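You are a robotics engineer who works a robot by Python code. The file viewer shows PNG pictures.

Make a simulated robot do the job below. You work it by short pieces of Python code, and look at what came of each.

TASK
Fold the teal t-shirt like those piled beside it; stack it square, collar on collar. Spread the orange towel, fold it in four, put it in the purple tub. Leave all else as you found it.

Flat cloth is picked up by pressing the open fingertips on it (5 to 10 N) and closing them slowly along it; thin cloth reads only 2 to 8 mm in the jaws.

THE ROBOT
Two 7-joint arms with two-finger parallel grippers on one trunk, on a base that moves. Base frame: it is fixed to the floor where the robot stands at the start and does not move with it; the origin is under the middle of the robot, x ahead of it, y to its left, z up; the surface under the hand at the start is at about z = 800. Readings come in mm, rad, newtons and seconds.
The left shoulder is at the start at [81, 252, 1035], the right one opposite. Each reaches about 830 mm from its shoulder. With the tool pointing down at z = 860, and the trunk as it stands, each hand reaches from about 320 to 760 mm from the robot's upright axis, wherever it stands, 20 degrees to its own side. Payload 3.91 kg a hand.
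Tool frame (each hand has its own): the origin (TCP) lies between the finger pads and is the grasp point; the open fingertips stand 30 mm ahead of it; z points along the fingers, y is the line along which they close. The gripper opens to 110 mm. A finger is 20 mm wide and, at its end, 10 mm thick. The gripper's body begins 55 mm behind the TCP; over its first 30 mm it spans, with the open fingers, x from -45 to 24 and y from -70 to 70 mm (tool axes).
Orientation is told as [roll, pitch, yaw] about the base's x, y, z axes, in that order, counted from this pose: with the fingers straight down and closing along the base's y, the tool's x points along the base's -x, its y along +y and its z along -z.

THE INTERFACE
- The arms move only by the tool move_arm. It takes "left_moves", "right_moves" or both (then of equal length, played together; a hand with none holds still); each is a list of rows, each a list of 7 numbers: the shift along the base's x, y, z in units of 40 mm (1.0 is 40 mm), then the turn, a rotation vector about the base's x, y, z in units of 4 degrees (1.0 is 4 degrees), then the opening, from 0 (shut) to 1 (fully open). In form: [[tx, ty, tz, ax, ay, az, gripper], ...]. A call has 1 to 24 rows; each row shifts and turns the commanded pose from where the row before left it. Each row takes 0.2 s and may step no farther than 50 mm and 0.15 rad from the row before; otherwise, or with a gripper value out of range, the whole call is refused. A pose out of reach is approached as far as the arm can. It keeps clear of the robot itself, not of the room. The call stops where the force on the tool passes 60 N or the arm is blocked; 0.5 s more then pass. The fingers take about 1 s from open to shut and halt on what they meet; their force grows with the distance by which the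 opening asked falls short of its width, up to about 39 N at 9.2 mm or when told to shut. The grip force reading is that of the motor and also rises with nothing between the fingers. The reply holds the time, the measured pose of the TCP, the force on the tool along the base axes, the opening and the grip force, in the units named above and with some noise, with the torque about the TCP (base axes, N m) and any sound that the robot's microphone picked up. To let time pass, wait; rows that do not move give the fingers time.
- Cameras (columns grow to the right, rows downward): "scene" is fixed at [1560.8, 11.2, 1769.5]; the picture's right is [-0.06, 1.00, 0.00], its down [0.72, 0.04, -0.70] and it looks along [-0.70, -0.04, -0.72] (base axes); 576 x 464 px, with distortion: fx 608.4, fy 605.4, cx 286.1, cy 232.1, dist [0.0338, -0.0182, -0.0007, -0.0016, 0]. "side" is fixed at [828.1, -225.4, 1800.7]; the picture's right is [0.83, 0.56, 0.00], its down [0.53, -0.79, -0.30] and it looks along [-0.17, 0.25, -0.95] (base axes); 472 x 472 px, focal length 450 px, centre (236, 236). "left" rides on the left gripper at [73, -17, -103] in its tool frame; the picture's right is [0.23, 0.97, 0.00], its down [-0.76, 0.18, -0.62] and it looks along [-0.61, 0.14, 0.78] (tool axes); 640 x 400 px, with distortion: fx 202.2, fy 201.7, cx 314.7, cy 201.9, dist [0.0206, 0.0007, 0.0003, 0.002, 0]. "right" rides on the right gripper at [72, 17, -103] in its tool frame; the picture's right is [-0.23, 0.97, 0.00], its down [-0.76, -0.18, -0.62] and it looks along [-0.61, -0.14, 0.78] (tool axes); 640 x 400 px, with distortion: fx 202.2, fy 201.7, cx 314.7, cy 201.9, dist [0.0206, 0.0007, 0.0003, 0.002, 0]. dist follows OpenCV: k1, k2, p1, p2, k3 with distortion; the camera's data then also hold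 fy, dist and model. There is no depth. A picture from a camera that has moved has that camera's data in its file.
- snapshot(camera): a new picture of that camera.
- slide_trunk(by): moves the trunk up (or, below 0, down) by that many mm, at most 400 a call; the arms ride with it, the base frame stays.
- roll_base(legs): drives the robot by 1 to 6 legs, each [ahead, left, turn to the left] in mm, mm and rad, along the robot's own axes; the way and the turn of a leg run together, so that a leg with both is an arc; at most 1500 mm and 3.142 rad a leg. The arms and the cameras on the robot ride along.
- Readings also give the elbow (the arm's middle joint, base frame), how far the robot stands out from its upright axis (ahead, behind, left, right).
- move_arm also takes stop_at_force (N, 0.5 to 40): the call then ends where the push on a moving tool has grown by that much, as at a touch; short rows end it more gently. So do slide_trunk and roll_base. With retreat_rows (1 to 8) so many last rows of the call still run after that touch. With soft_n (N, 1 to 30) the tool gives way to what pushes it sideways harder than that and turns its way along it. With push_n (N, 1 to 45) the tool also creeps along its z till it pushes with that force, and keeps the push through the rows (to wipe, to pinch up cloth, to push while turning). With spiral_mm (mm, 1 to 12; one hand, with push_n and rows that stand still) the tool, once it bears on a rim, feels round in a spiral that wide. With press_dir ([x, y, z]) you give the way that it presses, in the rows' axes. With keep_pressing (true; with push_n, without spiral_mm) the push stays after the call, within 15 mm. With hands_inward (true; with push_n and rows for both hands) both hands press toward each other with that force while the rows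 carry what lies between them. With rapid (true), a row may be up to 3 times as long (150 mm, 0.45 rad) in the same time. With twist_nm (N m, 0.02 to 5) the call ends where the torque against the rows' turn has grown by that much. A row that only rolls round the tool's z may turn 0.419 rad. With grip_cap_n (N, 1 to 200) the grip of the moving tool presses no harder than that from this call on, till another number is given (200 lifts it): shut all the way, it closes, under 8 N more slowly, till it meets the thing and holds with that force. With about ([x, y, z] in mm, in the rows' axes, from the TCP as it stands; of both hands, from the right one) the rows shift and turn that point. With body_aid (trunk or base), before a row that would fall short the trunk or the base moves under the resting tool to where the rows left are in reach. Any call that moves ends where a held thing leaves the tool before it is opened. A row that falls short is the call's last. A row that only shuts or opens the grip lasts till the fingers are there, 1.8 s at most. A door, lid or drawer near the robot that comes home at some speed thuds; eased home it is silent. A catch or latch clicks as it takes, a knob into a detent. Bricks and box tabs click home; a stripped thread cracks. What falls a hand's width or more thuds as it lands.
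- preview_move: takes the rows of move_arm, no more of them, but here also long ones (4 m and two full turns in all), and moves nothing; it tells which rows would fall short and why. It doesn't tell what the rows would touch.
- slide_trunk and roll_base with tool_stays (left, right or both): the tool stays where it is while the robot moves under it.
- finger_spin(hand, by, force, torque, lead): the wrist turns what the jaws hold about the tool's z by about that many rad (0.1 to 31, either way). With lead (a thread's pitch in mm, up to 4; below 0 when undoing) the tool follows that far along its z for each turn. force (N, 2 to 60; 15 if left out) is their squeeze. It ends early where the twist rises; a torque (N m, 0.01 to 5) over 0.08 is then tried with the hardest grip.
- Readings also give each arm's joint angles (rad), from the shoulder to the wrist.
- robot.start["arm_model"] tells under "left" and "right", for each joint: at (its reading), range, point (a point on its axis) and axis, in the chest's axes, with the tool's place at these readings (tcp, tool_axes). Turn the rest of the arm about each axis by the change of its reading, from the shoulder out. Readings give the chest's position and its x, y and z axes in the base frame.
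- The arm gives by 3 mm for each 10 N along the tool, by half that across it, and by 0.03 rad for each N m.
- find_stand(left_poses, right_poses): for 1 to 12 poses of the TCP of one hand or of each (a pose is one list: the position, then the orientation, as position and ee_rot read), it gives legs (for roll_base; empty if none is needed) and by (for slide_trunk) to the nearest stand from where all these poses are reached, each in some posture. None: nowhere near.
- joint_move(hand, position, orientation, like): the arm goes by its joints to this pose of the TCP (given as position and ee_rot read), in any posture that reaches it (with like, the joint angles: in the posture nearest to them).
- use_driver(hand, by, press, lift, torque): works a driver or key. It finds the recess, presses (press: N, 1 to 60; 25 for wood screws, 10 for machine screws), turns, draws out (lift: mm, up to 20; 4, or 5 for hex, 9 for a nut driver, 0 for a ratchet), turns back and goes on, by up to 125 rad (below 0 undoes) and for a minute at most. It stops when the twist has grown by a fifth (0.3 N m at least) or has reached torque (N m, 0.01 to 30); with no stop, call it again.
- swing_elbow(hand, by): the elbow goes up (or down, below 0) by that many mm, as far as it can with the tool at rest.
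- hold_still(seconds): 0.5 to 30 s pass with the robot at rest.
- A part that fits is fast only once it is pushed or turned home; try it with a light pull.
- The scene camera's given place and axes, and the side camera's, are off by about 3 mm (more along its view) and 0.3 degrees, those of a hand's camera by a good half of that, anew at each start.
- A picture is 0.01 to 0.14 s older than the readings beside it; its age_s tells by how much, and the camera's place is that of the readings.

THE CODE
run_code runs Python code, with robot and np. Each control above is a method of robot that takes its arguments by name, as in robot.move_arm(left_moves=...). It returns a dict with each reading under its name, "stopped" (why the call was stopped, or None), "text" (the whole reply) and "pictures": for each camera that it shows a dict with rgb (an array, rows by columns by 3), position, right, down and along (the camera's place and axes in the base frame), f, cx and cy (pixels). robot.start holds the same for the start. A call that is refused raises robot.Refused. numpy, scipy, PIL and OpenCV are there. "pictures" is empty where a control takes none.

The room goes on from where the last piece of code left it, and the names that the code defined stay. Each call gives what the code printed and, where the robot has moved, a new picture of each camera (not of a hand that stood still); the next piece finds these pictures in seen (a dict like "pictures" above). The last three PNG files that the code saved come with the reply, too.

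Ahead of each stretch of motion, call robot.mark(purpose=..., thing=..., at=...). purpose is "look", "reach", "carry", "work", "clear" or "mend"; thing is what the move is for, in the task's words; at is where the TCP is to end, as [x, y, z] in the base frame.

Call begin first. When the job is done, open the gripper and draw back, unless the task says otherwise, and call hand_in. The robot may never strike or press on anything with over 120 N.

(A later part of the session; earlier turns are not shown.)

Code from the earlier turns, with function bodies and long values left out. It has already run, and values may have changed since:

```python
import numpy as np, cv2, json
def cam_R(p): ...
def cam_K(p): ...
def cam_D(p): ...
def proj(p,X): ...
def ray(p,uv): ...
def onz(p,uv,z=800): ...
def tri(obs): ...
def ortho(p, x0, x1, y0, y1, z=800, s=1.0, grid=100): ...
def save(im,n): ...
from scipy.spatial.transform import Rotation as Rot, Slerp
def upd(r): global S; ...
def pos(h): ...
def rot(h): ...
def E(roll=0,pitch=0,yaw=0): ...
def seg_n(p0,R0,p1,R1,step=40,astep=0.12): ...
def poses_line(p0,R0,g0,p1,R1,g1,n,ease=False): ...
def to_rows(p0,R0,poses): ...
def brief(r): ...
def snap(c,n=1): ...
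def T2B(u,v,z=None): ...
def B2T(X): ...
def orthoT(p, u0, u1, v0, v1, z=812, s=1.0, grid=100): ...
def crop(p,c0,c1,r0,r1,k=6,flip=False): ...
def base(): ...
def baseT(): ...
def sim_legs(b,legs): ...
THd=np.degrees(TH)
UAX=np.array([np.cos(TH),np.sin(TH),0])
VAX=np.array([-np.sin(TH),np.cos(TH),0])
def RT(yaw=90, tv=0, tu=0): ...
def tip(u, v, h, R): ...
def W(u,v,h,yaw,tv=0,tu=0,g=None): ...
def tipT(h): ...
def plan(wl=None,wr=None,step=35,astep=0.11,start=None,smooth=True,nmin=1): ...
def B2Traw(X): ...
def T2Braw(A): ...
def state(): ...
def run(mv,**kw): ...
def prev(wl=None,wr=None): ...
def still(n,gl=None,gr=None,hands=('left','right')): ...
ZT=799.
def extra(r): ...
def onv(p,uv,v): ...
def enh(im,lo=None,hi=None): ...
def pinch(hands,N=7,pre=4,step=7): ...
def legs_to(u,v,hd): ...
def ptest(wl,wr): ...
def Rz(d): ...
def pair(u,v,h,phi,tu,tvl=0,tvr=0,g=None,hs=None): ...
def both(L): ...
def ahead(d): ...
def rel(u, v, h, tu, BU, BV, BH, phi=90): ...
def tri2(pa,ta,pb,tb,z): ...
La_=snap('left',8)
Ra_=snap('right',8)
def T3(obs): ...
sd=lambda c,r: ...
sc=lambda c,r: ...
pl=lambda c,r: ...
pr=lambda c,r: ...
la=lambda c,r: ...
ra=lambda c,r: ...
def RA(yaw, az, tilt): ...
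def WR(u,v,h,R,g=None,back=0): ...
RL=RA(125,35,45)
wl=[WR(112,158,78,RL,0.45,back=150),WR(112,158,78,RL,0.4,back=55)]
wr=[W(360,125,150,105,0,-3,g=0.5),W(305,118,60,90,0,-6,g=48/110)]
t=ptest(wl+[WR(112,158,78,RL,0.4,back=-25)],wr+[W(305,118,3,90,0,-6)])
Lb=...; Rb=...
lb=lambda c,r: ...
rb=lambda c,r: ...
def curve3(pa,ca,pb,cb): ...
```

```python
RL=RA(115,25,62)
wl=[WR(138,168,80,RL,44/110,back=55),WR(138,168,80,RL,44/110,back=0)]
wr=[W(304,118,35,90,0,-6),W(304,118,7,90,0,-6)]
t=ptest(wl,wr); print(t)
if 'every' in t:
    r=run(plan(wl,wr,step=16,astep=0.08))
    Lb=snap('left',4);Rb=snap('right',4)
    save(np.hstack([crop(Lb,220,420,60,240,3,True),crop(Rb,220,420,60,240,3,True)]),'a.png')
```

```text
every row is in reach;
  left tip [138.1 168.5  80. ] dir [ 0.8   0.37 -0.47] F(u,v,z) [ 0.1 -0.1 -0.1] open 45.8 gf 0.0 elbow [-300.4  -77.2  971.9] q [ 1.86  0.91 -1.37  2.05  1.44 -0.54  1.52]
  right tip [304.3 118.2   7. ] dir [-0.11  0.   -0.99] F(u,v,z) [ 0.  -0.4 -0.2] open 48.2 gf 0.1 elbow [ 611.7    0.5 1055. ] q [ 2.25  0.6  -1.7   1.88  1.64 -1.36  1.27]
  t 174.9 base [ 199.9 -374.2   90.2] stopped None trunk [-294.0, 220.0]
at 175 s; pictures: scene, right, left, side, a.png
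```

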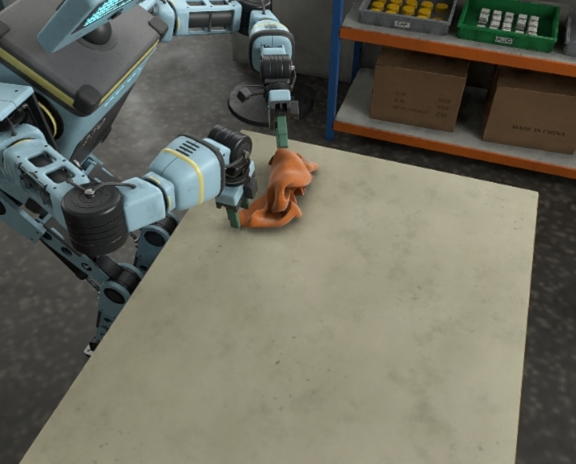

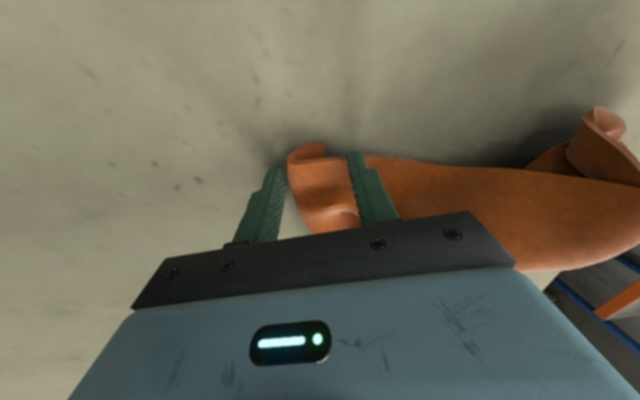

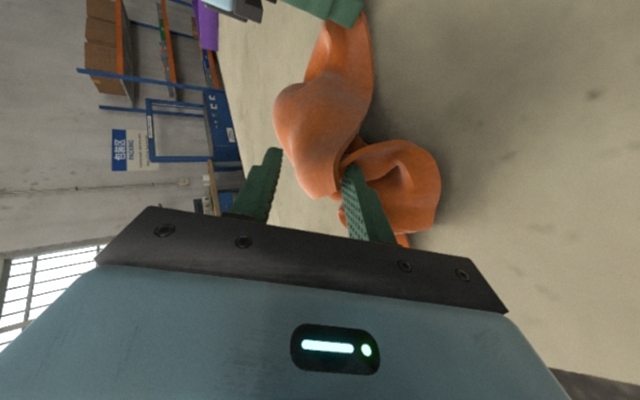

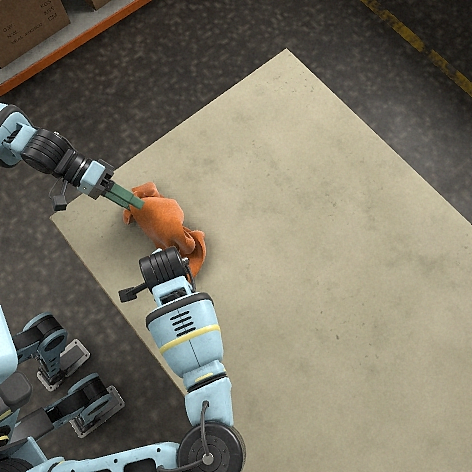

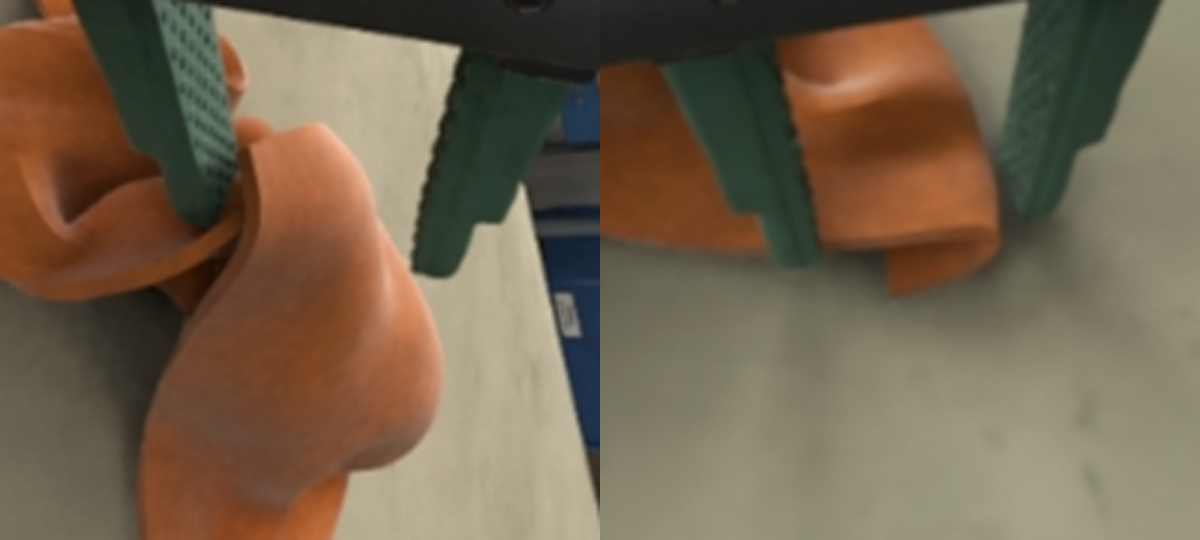

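```python
r=run({'left_moves':[[0,0,0,0,0,0,0.2],[0,0,0,0,0,0,0.],[0,0,0,0,0,0,0.]]})
r=pinch(['right'],N=6,step=9)
Lb=snap('left',3);Rb=snap('right',3)
save(np.hstack([crop(Lb,220,420,60,240,3,True),crop(Rb,220,420,60,240,3,True)]),'a.png')
```

```text
>> left_mean force: [0.2, -0.05, -0.19]
  >> right_mean force: [-0.05, -0.31, -0.37]
  left tip [137.8 168.3  80.1] dir [ 0.8   0.37 -0.47] F(u,v,z) [ 0.3 -0.  -0.2] open 4.2 gf 39.0 elbow [-300.5  -77.3  973. ] q [ 1.86  0.92 -1.37  2.05  1.44 -0.54  1.52]
  right tip [304.5 118.2   6.7] dir [-0.11  0.   -0.99] F(u,v,z) [ 0.1 -0.3 -0.4] open 48.2 gf 0.0 elbow [ 611.7    0.5 1055. ] q [ 2.25  0.6  -1.7   1.88  1.64 -1.36  1.27]
  t 176.1 base [ 199.9 -374.2   90.2] stopped None trunk [-294.0, 220.0]
  >> left_mean force: [0.27, -0.08, -0.15]
  >> right_mean force: [-0.66, -0.07, 4.45]
  left tip [137.8 167.8  80.4] dir [ 0.8   0.37 -0.47] F(u,v,z) [ 0.6  0.1 -0.1] open 4.2 gf 40.0 elbow [-300.5  -77.   972. ] q [ 1.86  0.92 -1.37  2.05  1.44 -0.54  1.52]
  right tip [300.9 117.9   0.4] dir [-0.11  0.   -0.99] F(u,v,z) [-3.3 -0.1  6.2] open 11.8 gf 36.9 elbow [ 610.2    2.2 1050. ] q [ 2.23  0.59 -1.71  1.87  1.63 -1.35  1.27]
  t 179.3 base [ 199.9 -374.3   90.2] stopped None trunk [-294.0, 220.0]
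at 179 s; pictures: scene, right, left, side, a.png
```

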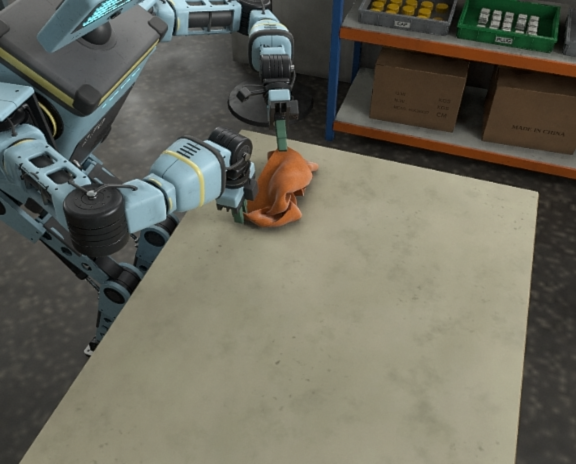

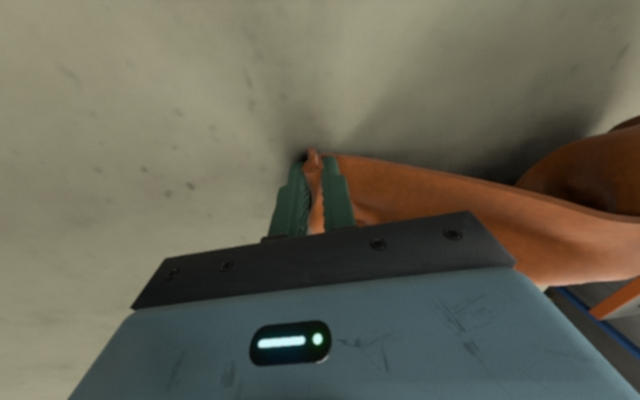

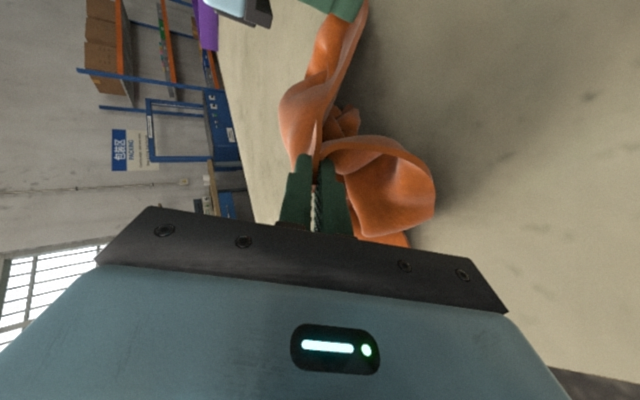

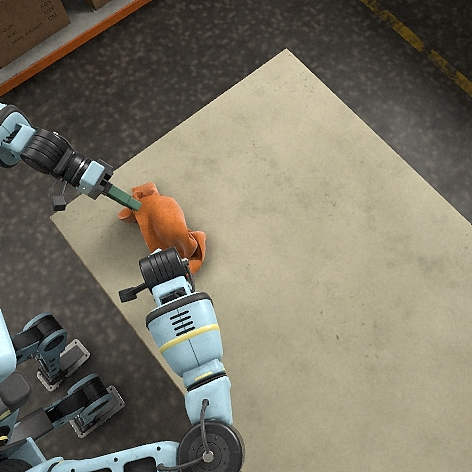

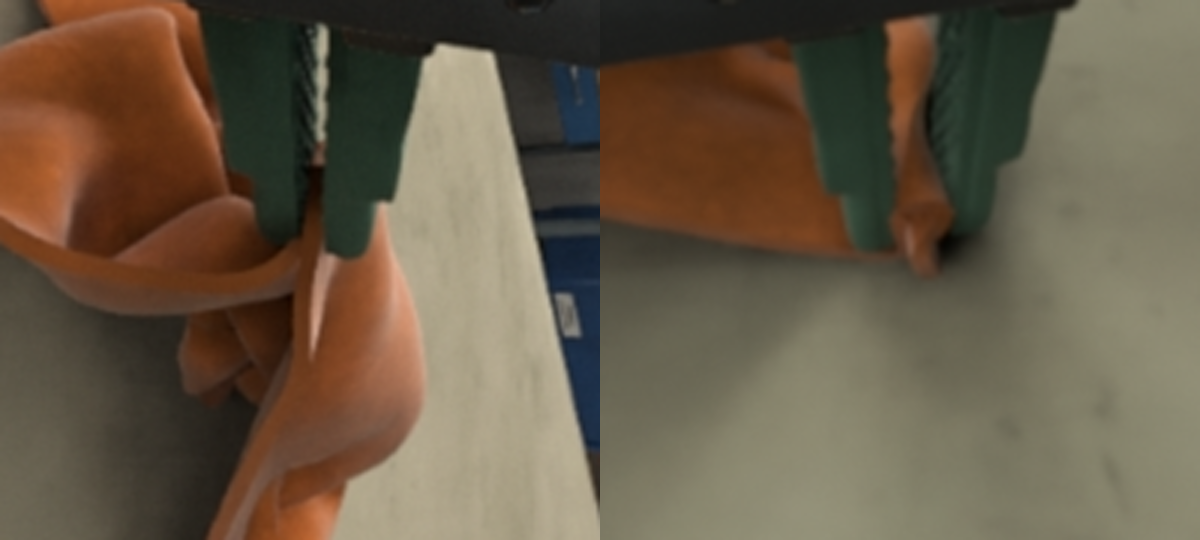

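```python
robot.mark(purpose='work',thing='orange towel: lift it by two corners and spread it',at=tip(300,200,520,RT(90)).tolist())
wl=[WR(135,168,125,RA(120,25,60)),WR(128,180,220,RA(140,25,55)),WR(128,200,340,RA(155,30,55))]
wr=[WR(305,125,60,RA(90,180,12)),WR(315,165,190,RA(90,170,30)),WR(320,200,340,RA(90,155,45))]
t=ptest(wl,wr); print(t)
if 'every' in t:
    r=run(plan(wl,wr,step=26,astep=0.10))
```

```text
every row is in reach;
  left tip [130.  199.9 340.3] dir [ 0.71  0.41 -0.57] F(u,v,z) [ 4.4  0.3 -0.2] open 4.0 gf 38.6 elbow [-250.8  -36.2 1110.8] q [ 2.41  0.71 -1.2   1.7   1.82 -1.1   2.23]
  right tip [321.3 199.8 336.3] dir [-0.64  0.29 -0.71] F(u,v,z) [-3.9 -1.9 -2.6] open 10.0 gf 30.4 elbow [ 654.3  -43.5 1128.9] q [ 2.5   0.74 -1.26  1.56  2.   -1.34  0.96]
  t 182.6 base [ 199.9 -374.2   90.2] stopped None trunk [-294.0, 220.0]
at 183 s; pictures: scene, right, left, side
```

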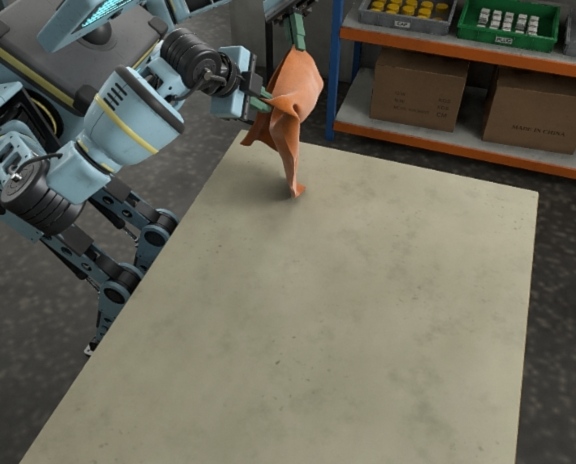

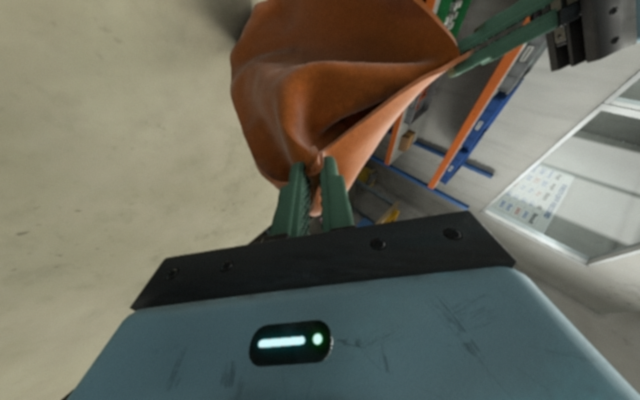

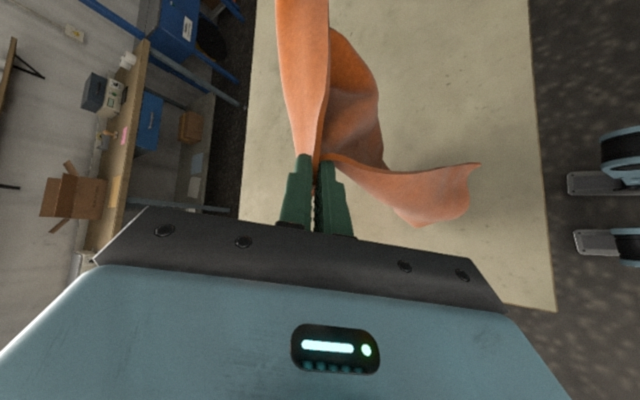

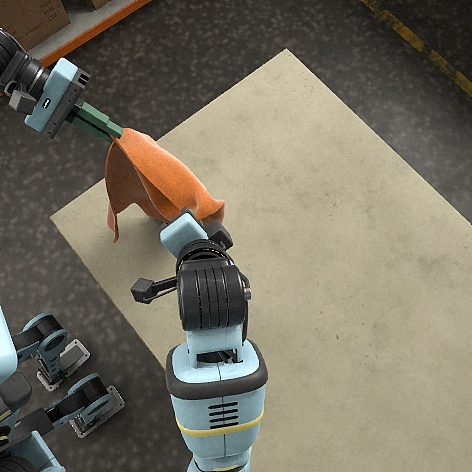

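```python
Lb=snap('left',5);Rb=snap('right',5);SD=snap('side',5);SC=snap('scene',5)
save(crop(Lb,260,500,0,245,4,True),'a.png'); save(enh(crop(Rb,210,560,0,240,3.5,True),5,190),'b.png')
save(np.hstack([crop(SD,85,245,100,270,4),crop(SC,215,375,35,205,4)]),'c.png')
```

```text
at 186 s; pictures: a.png, b.png, c.png
```

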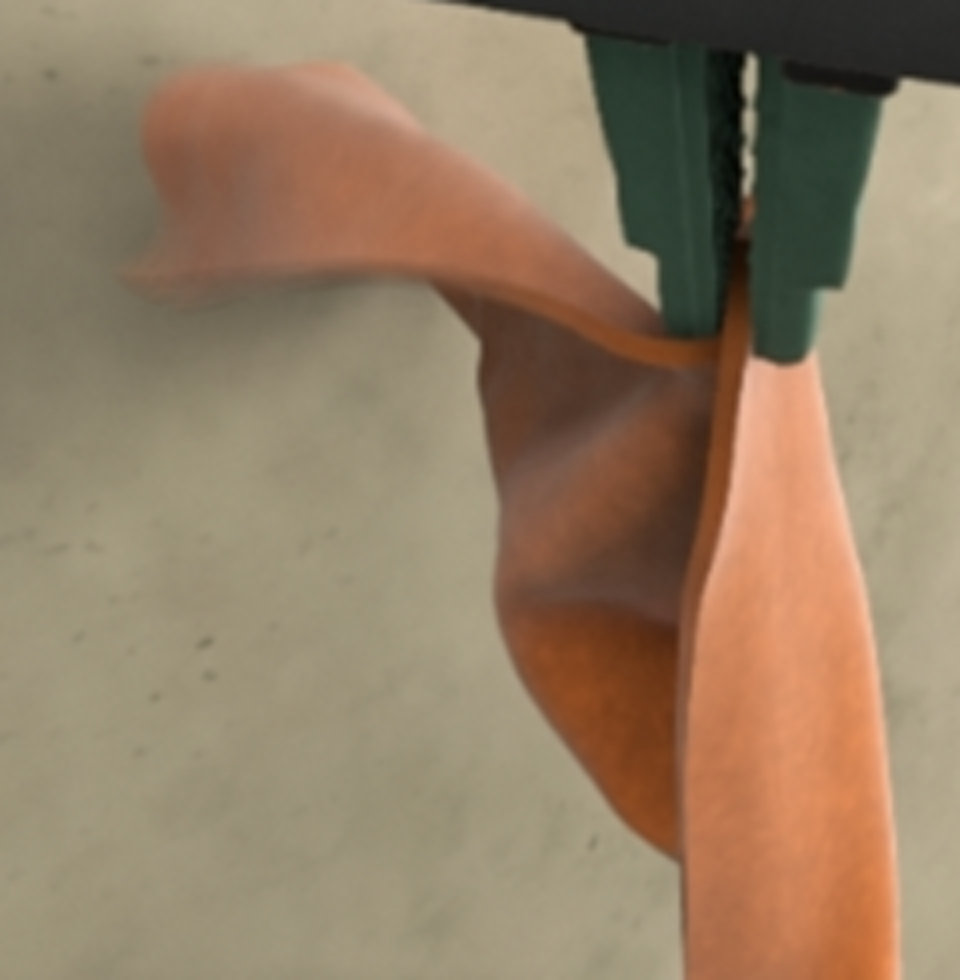

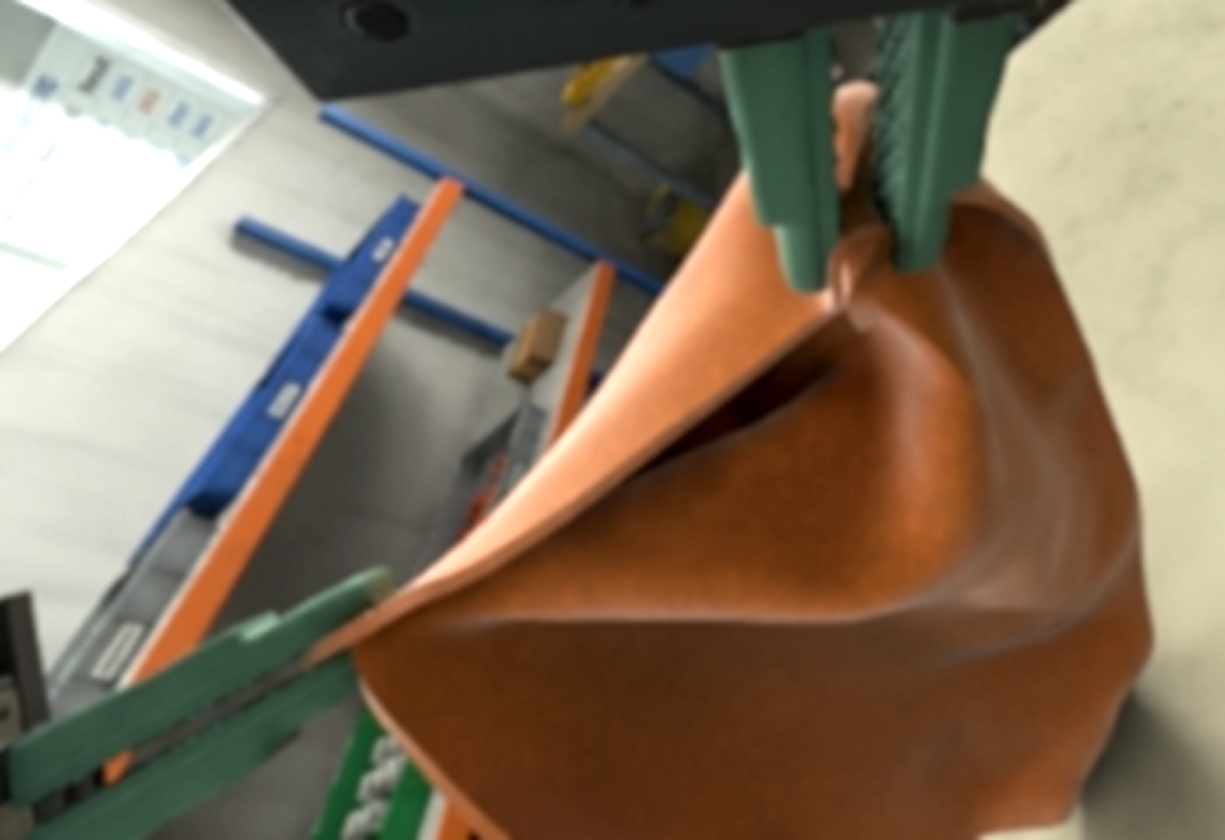

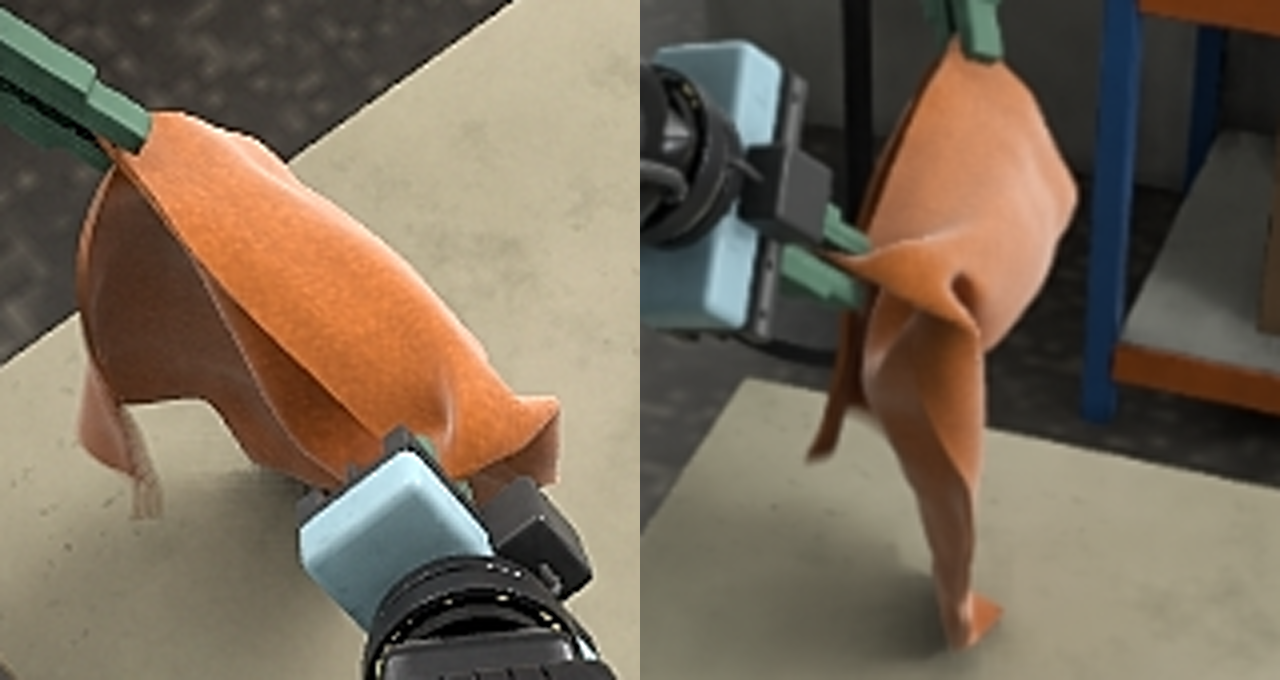

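```python
robot.mark(purpose='mend',thing='orange towel: free the edge caught with the corner, regrip the corner',at=tip(120,170,260,RA(150,30,60)).tolist())
r=run(plan([WR(140,200,338,RA(155,30,55),0.3),WR(110,185,340,RA(150,30,55),0.55),WR(70,150,300,RA(135,25,60),0.6)],None,step=18,nmin=8))
r=upd(robot.hold_still(seconds=1.0))
Lb=snap('left',4);Rb=snap('right',4);SD=snap('side',4);SC=snap('scene',4)
save(np.hstack([crop(SD,95,255,130,300,4),crop(SC,205,365,65,235,4)]),'c.png')
```

```text
left tip [ 67.8 150.4 299.4] dir [ 0.78  0.37 -0.5 ] F(u,v,z) [0.3 0.1 0.1] open 65.6 gf 0.0 elbow [-319.1  -94.9 1060. ] q [ 2.23  1.   -1.09  1.96  1.93 -1.01  1.82]
  right tip [322.2 200.3 336. ] dir [-0.63  0.3  -0.72] F(u,v,z) [ 0.4 -1.3 -3. ] open 10.0 gf 29.6 elbow [ 654.2  -43.7 1130.1] q [ 2.5   0.74 -1.26  1.56  1.99 -1.34  0.97]
  t 187.6 base [ 199.9 -374.2   90.2] stopped None trunk [-294.0, 220.0]
at 189 s; pictures: scene, left, side, c.png
```

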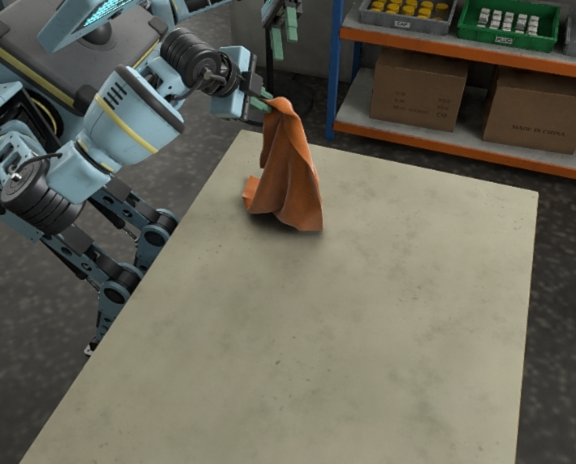

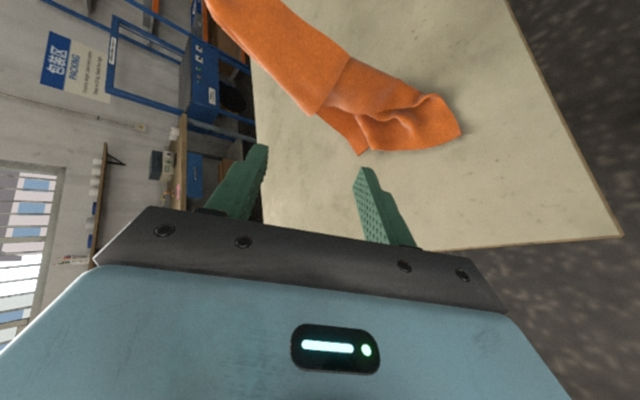

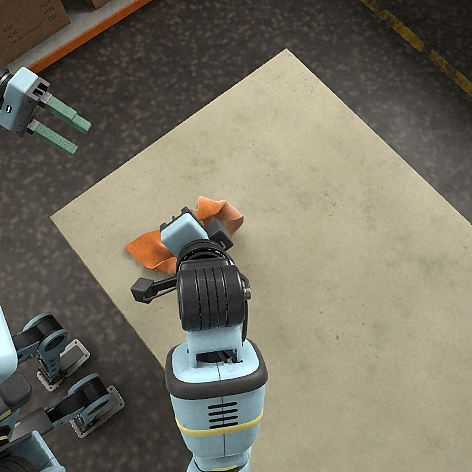

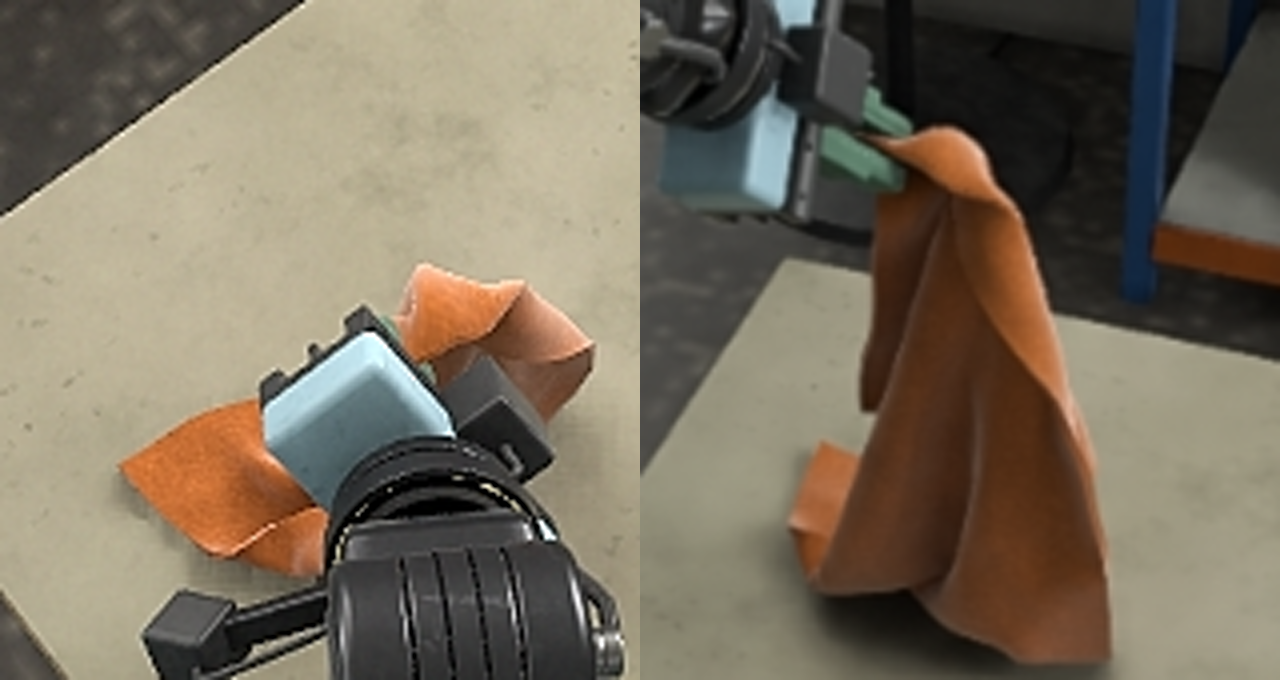

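```python
Lb=snap('left',6);Rb=snap('right',6);SC=snap('scene',6)
save(crop(Lb,190,480,0,175,4,True),'a.png'); save(enh(crop(Rb,150,450,0,240,4,True),5,190),'b.png'); save(crop(SC,230,335,85,240,7),'c.png')
```

```text
at 190 s; pictures: a.png, b.png, c.png
```

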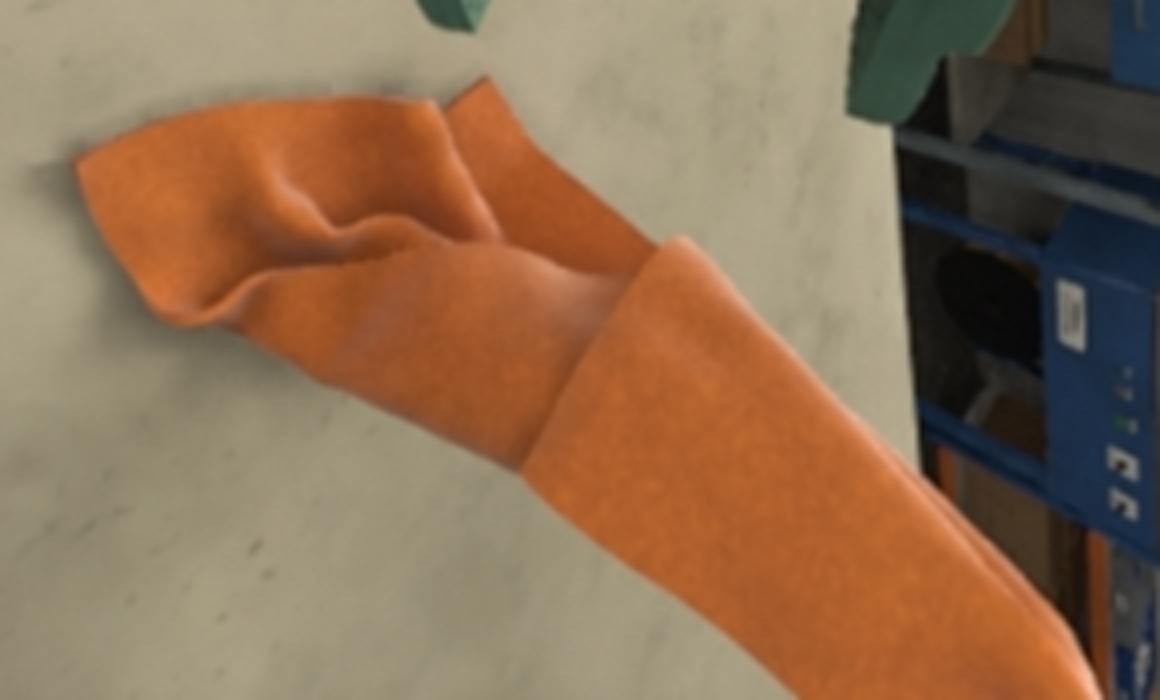

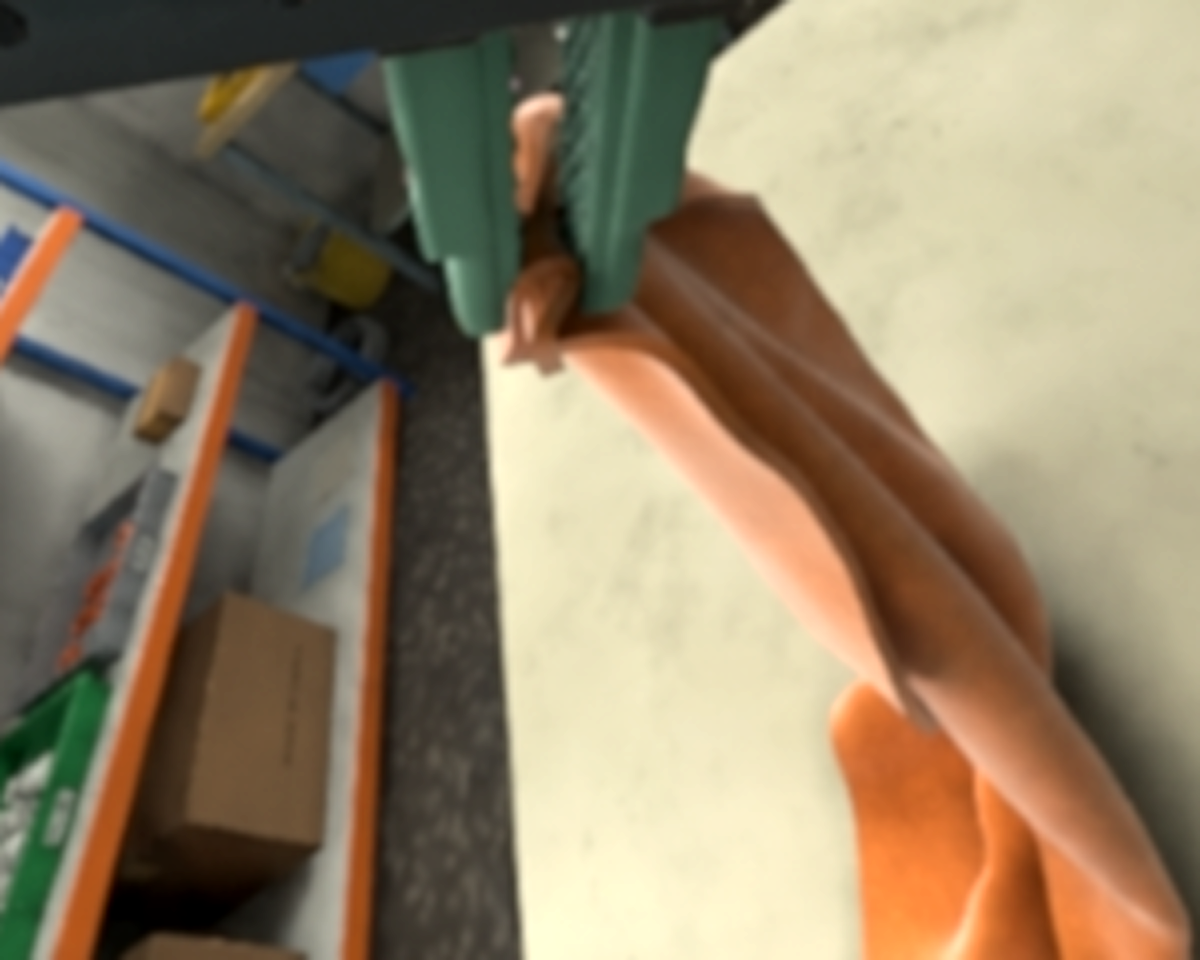

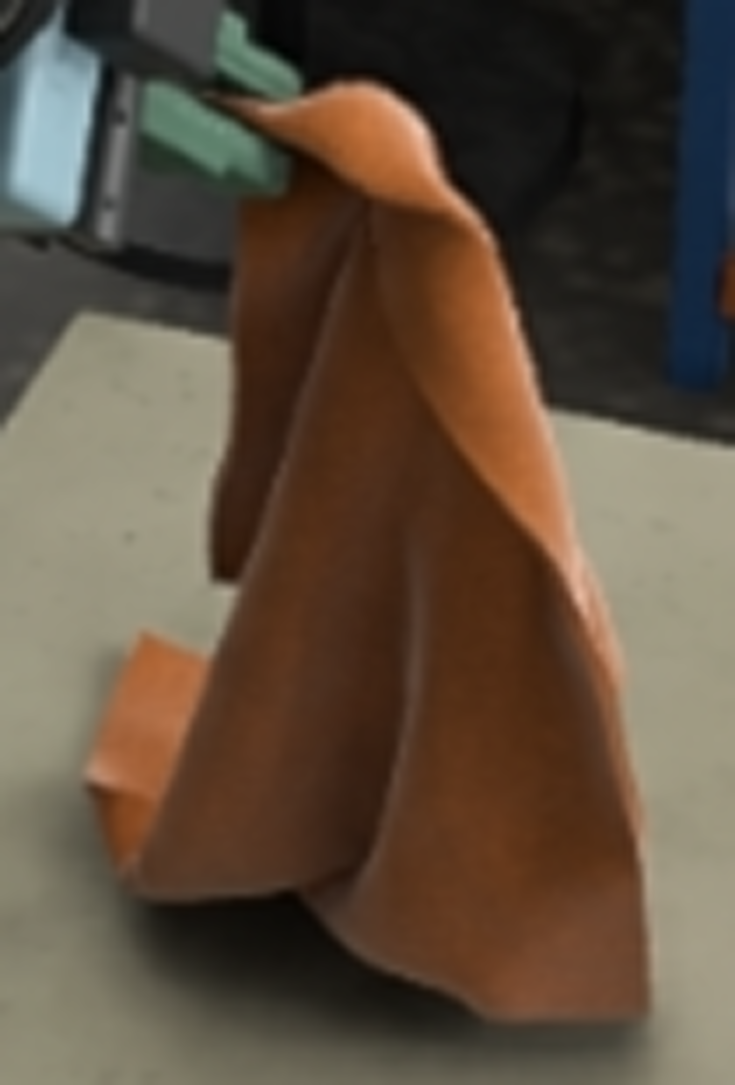

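```python
lb=lambda c,r:(Lb,np.array([480-c/4-.5,175-r/4-.5])); rb=lambda c,r:(Rb,np.array([450-c/4-.5,240-r/4-.5])); sc=lambda c,r:(SC,np.array([230+c/7-.5,85+r/7-.5]))
print('C2',T3([lb(520,470),rb(930,728)]),T3([lb(520,470),sc(213,578)]),T3([lb(520,470),rb(930,728),sc(213,578)]))
print('edge up');curve3(Lb,[lb(*x)[1] for x in[(560,513),(620,565),(720,632),(790,695)]],Rb,[rb(*x)[1] for x in[(930,728),(895,680),(865,600),(820,510),(750,440),(690,365),(640,330),(580,325)]])
print('C3',B2T(onz(Lb,[lb(78,163)[1]],805)),'C4',T3([lb(487,77),sc(650,1018)]),T3([lb(487,77),sc(490,1018)]))
print('fold',[ (h,B2T(onz(Lb,[lb(680,238)[1]],799+h))[0].tolist()) for h in (130,150,170,190)])
print(B2T([Lb['position'],Rb['position']]))
```

```text
C2 (array([294., 175., 155.]), [[0.8, -0.5], [0.9, 1.3]]) (array([287., 168., 163.]), [[2.3, -3.5], [2.5, -0.1]]) (array([292., 170., 162.]), [[0.8, -4.9], [3.0, -3.3], [2.6, 1.9]])
edge up
   [299. 177. 178.] 0.0
   [309. 182. 203.] 0.0
   [320. 193. 239.] 0.1
   [323. 194. 266.] 0.4
C3 [[160.4  94.7 805. ]] C4 (array([233., 297., -30.]), [[2.4, -2.3], [3.3, -1.1]]) (array([239., 269., -22.]), [[9.9, -10.4], [13.7, -4.4]])
fold [(130, [282.3, 302.1, 929.0]), (150, [262.2, 283.8, 949.0]), (170, [242.1, 265.5, 969.0]), (190, [222.0, 247.2, 989.0])]
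[[   9.9   53.8 1200. ]
 [ 385.3   90.  1219.5]]
at 190 s; pictures: none, as the robot has not moved
```

```python
RL=RA(97,97,80)
wl=[WR(112,105,192,RL,42/110)]
t=ptest(wl,None); print(t)
if 'every' in t:
    robot.mark(purpose='mend',thing='orange towel: regrip the free corner',at=tip(288,198,176,RL).tolist())
    r=run(plan(wl,None,step=34,astep=0.125))
    b=baseT(); r=upd(robot.roll_base(legs=legs_to(380,b[1],90),tool_stays='right')); extra(r); state()
    Lc_=snap('left',5);Rc_=snap('right',5);SC=snap('scene',5)
    save(crop(Lc_,180,470,0,260,3.5),'a.png')
```

```text
every row is in reach;
  left tip [112.3 104.4 192.1] dir [-0.12  0.98 -0.18] F(u,v,z) [1.1 1.6 1.9] open 41.6 gf 0.0 elbow [-107.    -0.8 1183. ] q [ 2.67  0.24 -1.96  2.48  0.66 -2.01  2.28]
  right tip [322.2 200.3 336. ] dir [-0.63  0.3  -0.72] F(u,v,z) [ 0.1 -1.6 -2.6] open 10.0 gf 29.7 elbow [ 653.1  -43.8 1129. ] q [ 2.5   0.74 -1.26  1.56  1.99 -1.34  0.97]
  t 193.7 base [ 199.9 -374.2   90.2] stopped None trunk [-294.0, 220.0]
  left tip [293.8 105.7 192. ] dir [-0.11  0.98 -0.18] F(u,v,z) [1.3 1.8 2. ] open 41.6 gf 0.1 elbow [  75.1    2.5 1183.1] q [ 2.67  0.24 -1.96  2.48  0.66 -2.01  2.28]
  right tip [321.  201.  336.4] dir [-0.63  0.3  -0.72] F(u,v,z) [ 0.5 -1.3 -2.5] open 10.0 gf 29.3 elbow [ 708.9    6.  1164. ] q [ 2.56  0.32 -1.34  1.4   1.86 -1.2   1.2 ]
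  t 198.0 base [ 383.3 -372.6   90.4] stopped None trunk [-294.0, 220.0]
at 198 s; pictures: scene, left, side, a.png
```

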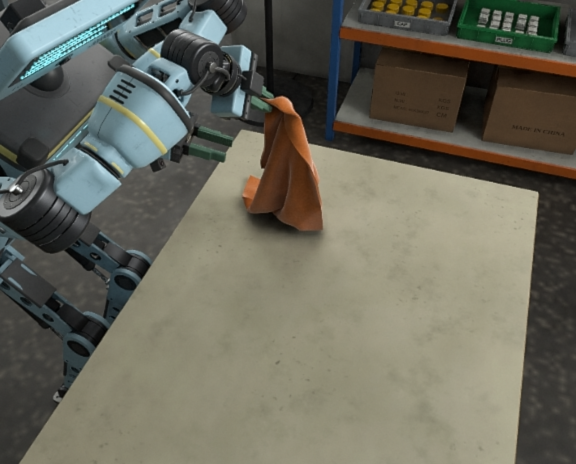

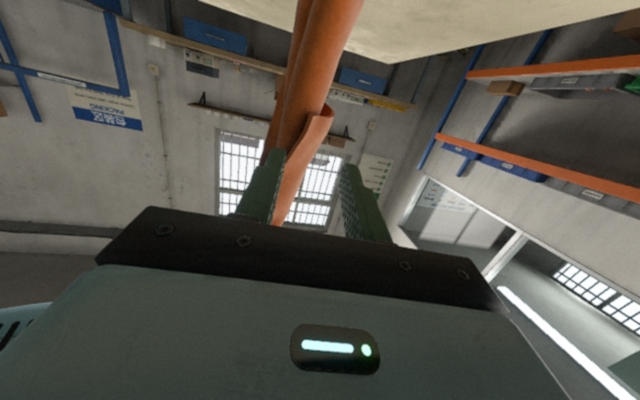

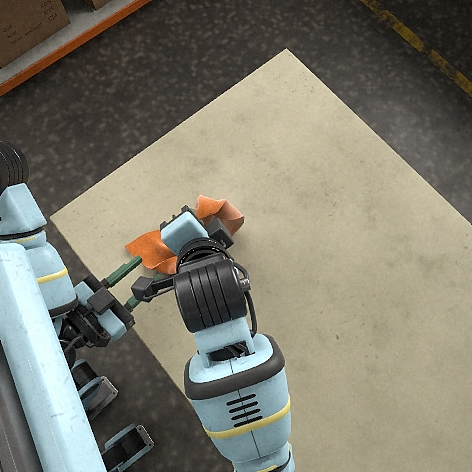

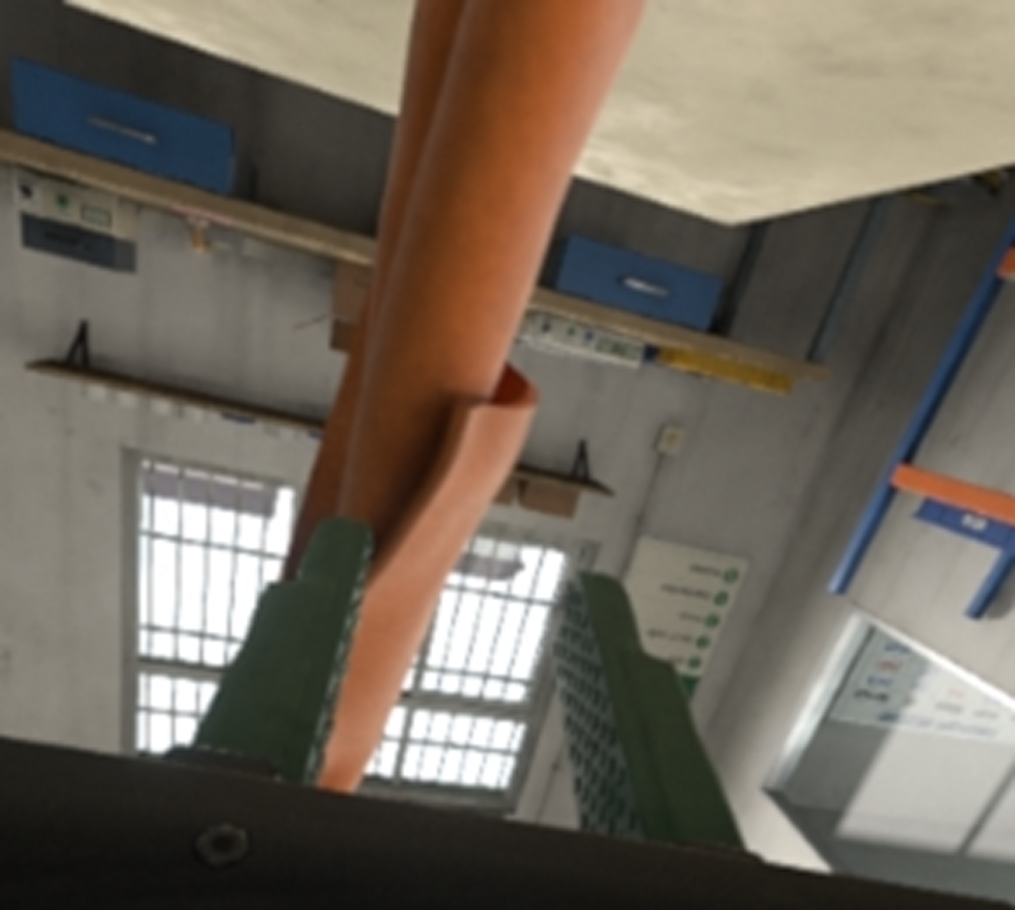

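```python
lc=lambda c,r:(Lc_,np.array([180+c/3.5-.5,r/3.5-.5]))
print('C2',T3([lc(455,397),lb(520,470)]),T3([lc(455,397),rb(930,728)]),T3([lc(455,397),lb(520,470),rb(930,728)]))
print('bottom edge');curve3(Lc_,[lc(*x)[1] for x in[(490,403),(520,404),(537,397)]],Lb,[lb(*x)[1] for x in[(520,470),(560,390),(600,325),(640,270),(665,242),(685,236)]])
print('short edge');curve3(Lc_,[lc(*x)[1] for x in[(447,440),(425,495),(385,560)]],Lb,[lb(*x)[1] for x in[(520,470),(560,513),(620,565),(720,632),(790,695)]])
def omask(p):
    g=p['rgb'].astype(float); return ((g[...,0]>1.28*g[...,1])&(g[...,1]>1.1*g[...,2])&(g[...,0]>40)).astype(np.uint8)*255
ims=[]
for h in (130,150,170):
    acc=np.zeros((400,400,3),np.uint8)
    for k,p in enumerate((Lc_,Lb,SC)):
        q=dict(p);q['rgb']=np.dstack([omask(p)]*3); acc[...,k]=orthoT(q,220,420,110,310,z=ZT+h,s=2,grid=0)[...,0]
    for t in range(0,200,20):
        cv2.line(acc,(t*2,0),(t*2,400),(90,90,90),1);cv2.line(acc,(0,t*2),(400,t*2),(90,90,90),1)
        cv2.putText(acc,str(220+t),(t*2,10),0,0.35,(0,0,0),1);cv2.putText(acc,str(310-t),(0,t*2),0,0.35,(128,128,128),1)
    ims.append(acc)
save(np.hstack(ims),'a.png')
save(enh(crop(Rc_,170,330,0,170,6,True),5,190),'b.png')
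print(B2T([Lc_['position']]))
```

```text
C2 (array([294., 176., 159.]), [[2.1, -1.8], [-1.0, -1.5]]) (array([296., 172., 160.]), [[0.1, 0.1], [-0.1, 0.1]]) (array([295., 174., 158.]), [[2.0, -2.2], [-0.1, -2.3], [1.4, 1.4]])
bottom edge
   [286. 178. 160.] 0.0
   [272. 197. 160.] 0.0
   [260. 225. 159.] 0.0
short edge
   [296. 176. 172.] 0.2
   [299. 177. 188.] 0.3
   [307. 182. 212.] 0.0
[[327.6 -36.  942.4]]
at 198 s; pictures: a.png, b.png
```

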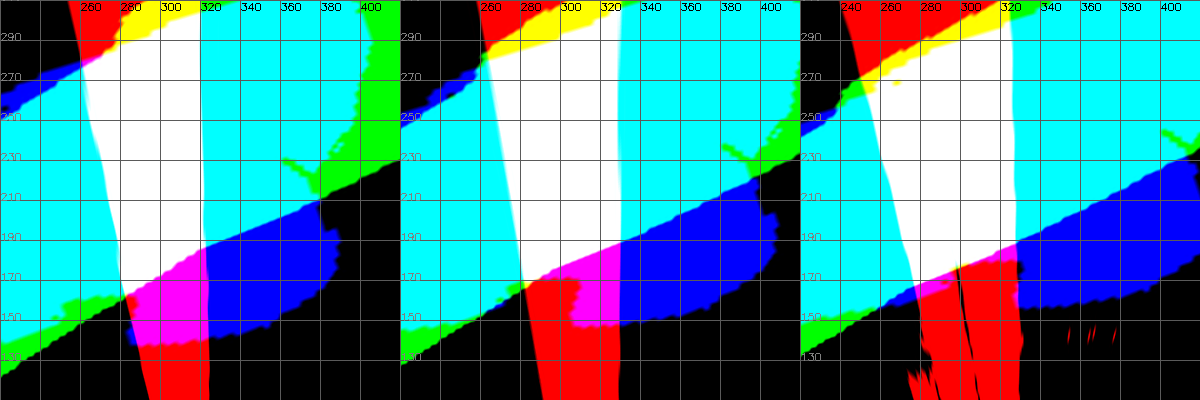

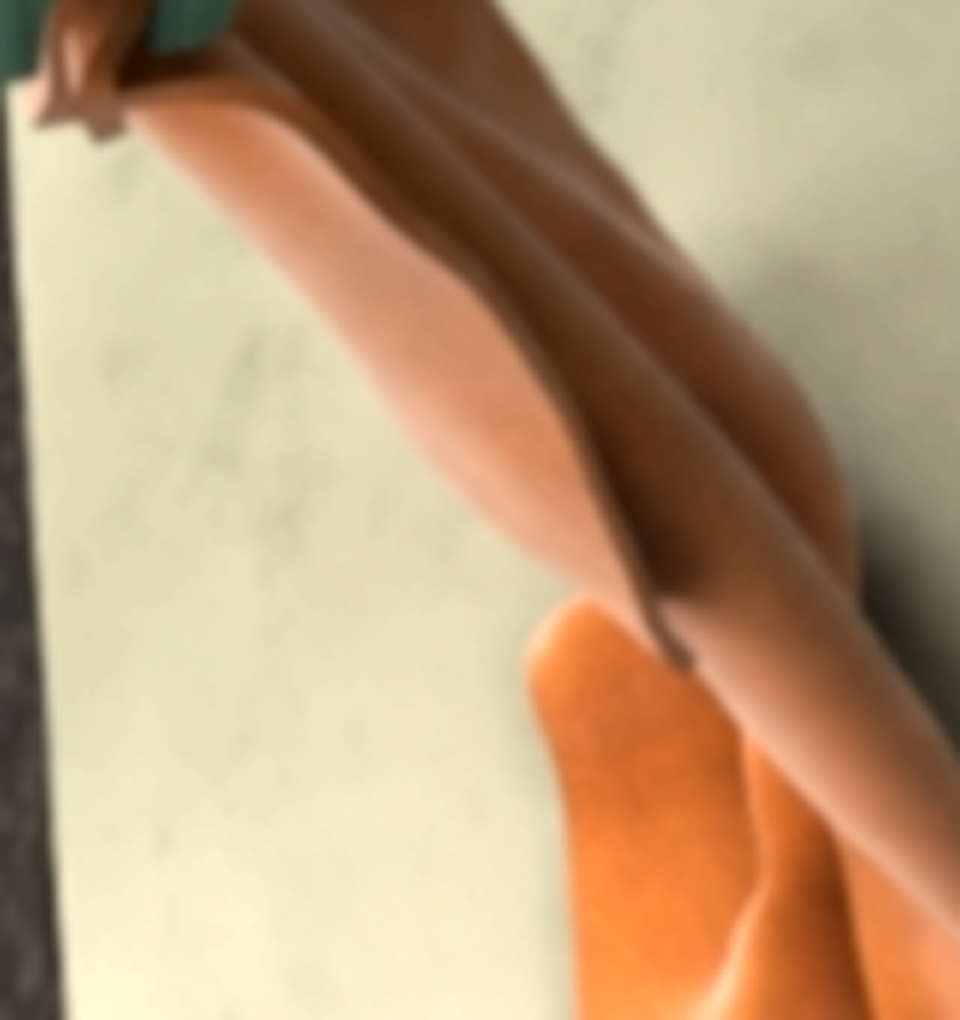

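```python
RL=RA(104,104,80)
wl=[WR(222,100,182,RL,42/110)]; wr=[WR(228,195,326,RA(90,155,45))]
t=ptest(wl,wr); print(t)
if 'every' in t:
    r=run(plan(wl,wr,step=16))
    Lc_=snap('left',5);Rc_=snap('right',5);SC=snap('scene',5)
    save(crop(Lc_,180,470,0,260,3.5),'a.png'); save(enh(crop(Rc_,170,370,0,200,5,True),5,190),'b.png')
```

```text
left : row 1 (row 1: joint 4, 6 at its end (1 is at the shoulder); short by 48.0 mm and 0.087 rad
at 199 s; pictures: scene, side
```

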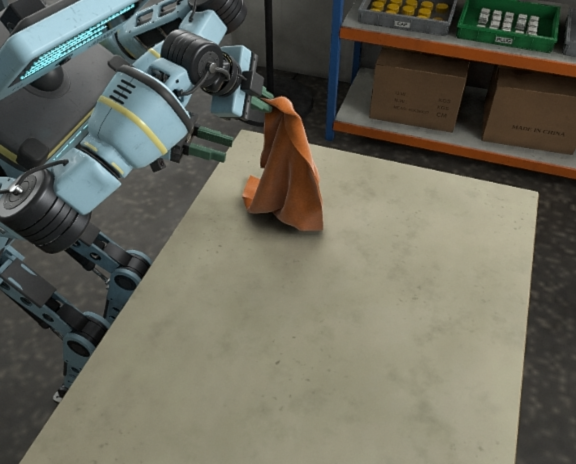

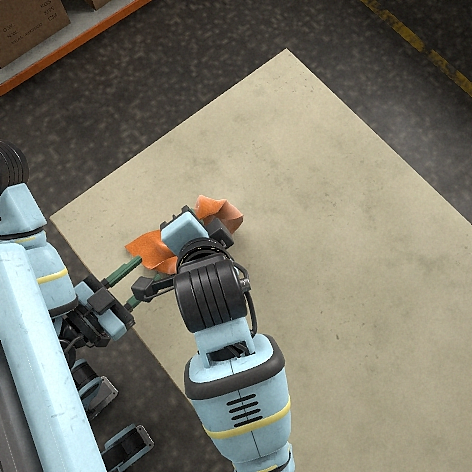

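```python
wr=[WR(232,215,326,RA(90,155,45))]
t=ptest(None,wr); print(t)
if 'every' in t:
    r=run(plan(None,wr,step=16))
    Lc_=snap('left',5);Rc_=snap('right',5);SC=snap('scene',5)
    save(crop(Lc_,240,530,0,260,3.5),'a.png'); save(enh(crop(Rc_,170,370,0,200,5,True),5,190),'b.png'); save(crop(SC,230,335,65,240,6),'c.png')
```

```text
every row is in reach;
  left tip [294.3 105.6 192. ] dir [-0.11  0.98 -0.18] F(u,v,z) [1.2 1.8 2. ] open 41.6 gf 0.1 elbow [  75.1    2.5 1183.1] q [ 2.67  0.24 -1.96  2.48  0.66 -2.01  2.28]
  right tip [232.1 214.5 326. ] dir [-0.64  0.3  -0.71] F(u,v,z) [ 0.3 -1.5 -3. ] open 10.0 gf 29.6 elbow [ 627.2   15.4 1166.2] q [ 2.55  0.08 -1.37  1.17  1.82 -1.14  1.18]
  t 201.0 base [ 383.4 -372.5   90.4] stopped None trunk [-294.0, 220.0]
at 201 s; pictures: scene, right, side, a.png, b.png, c.png
```

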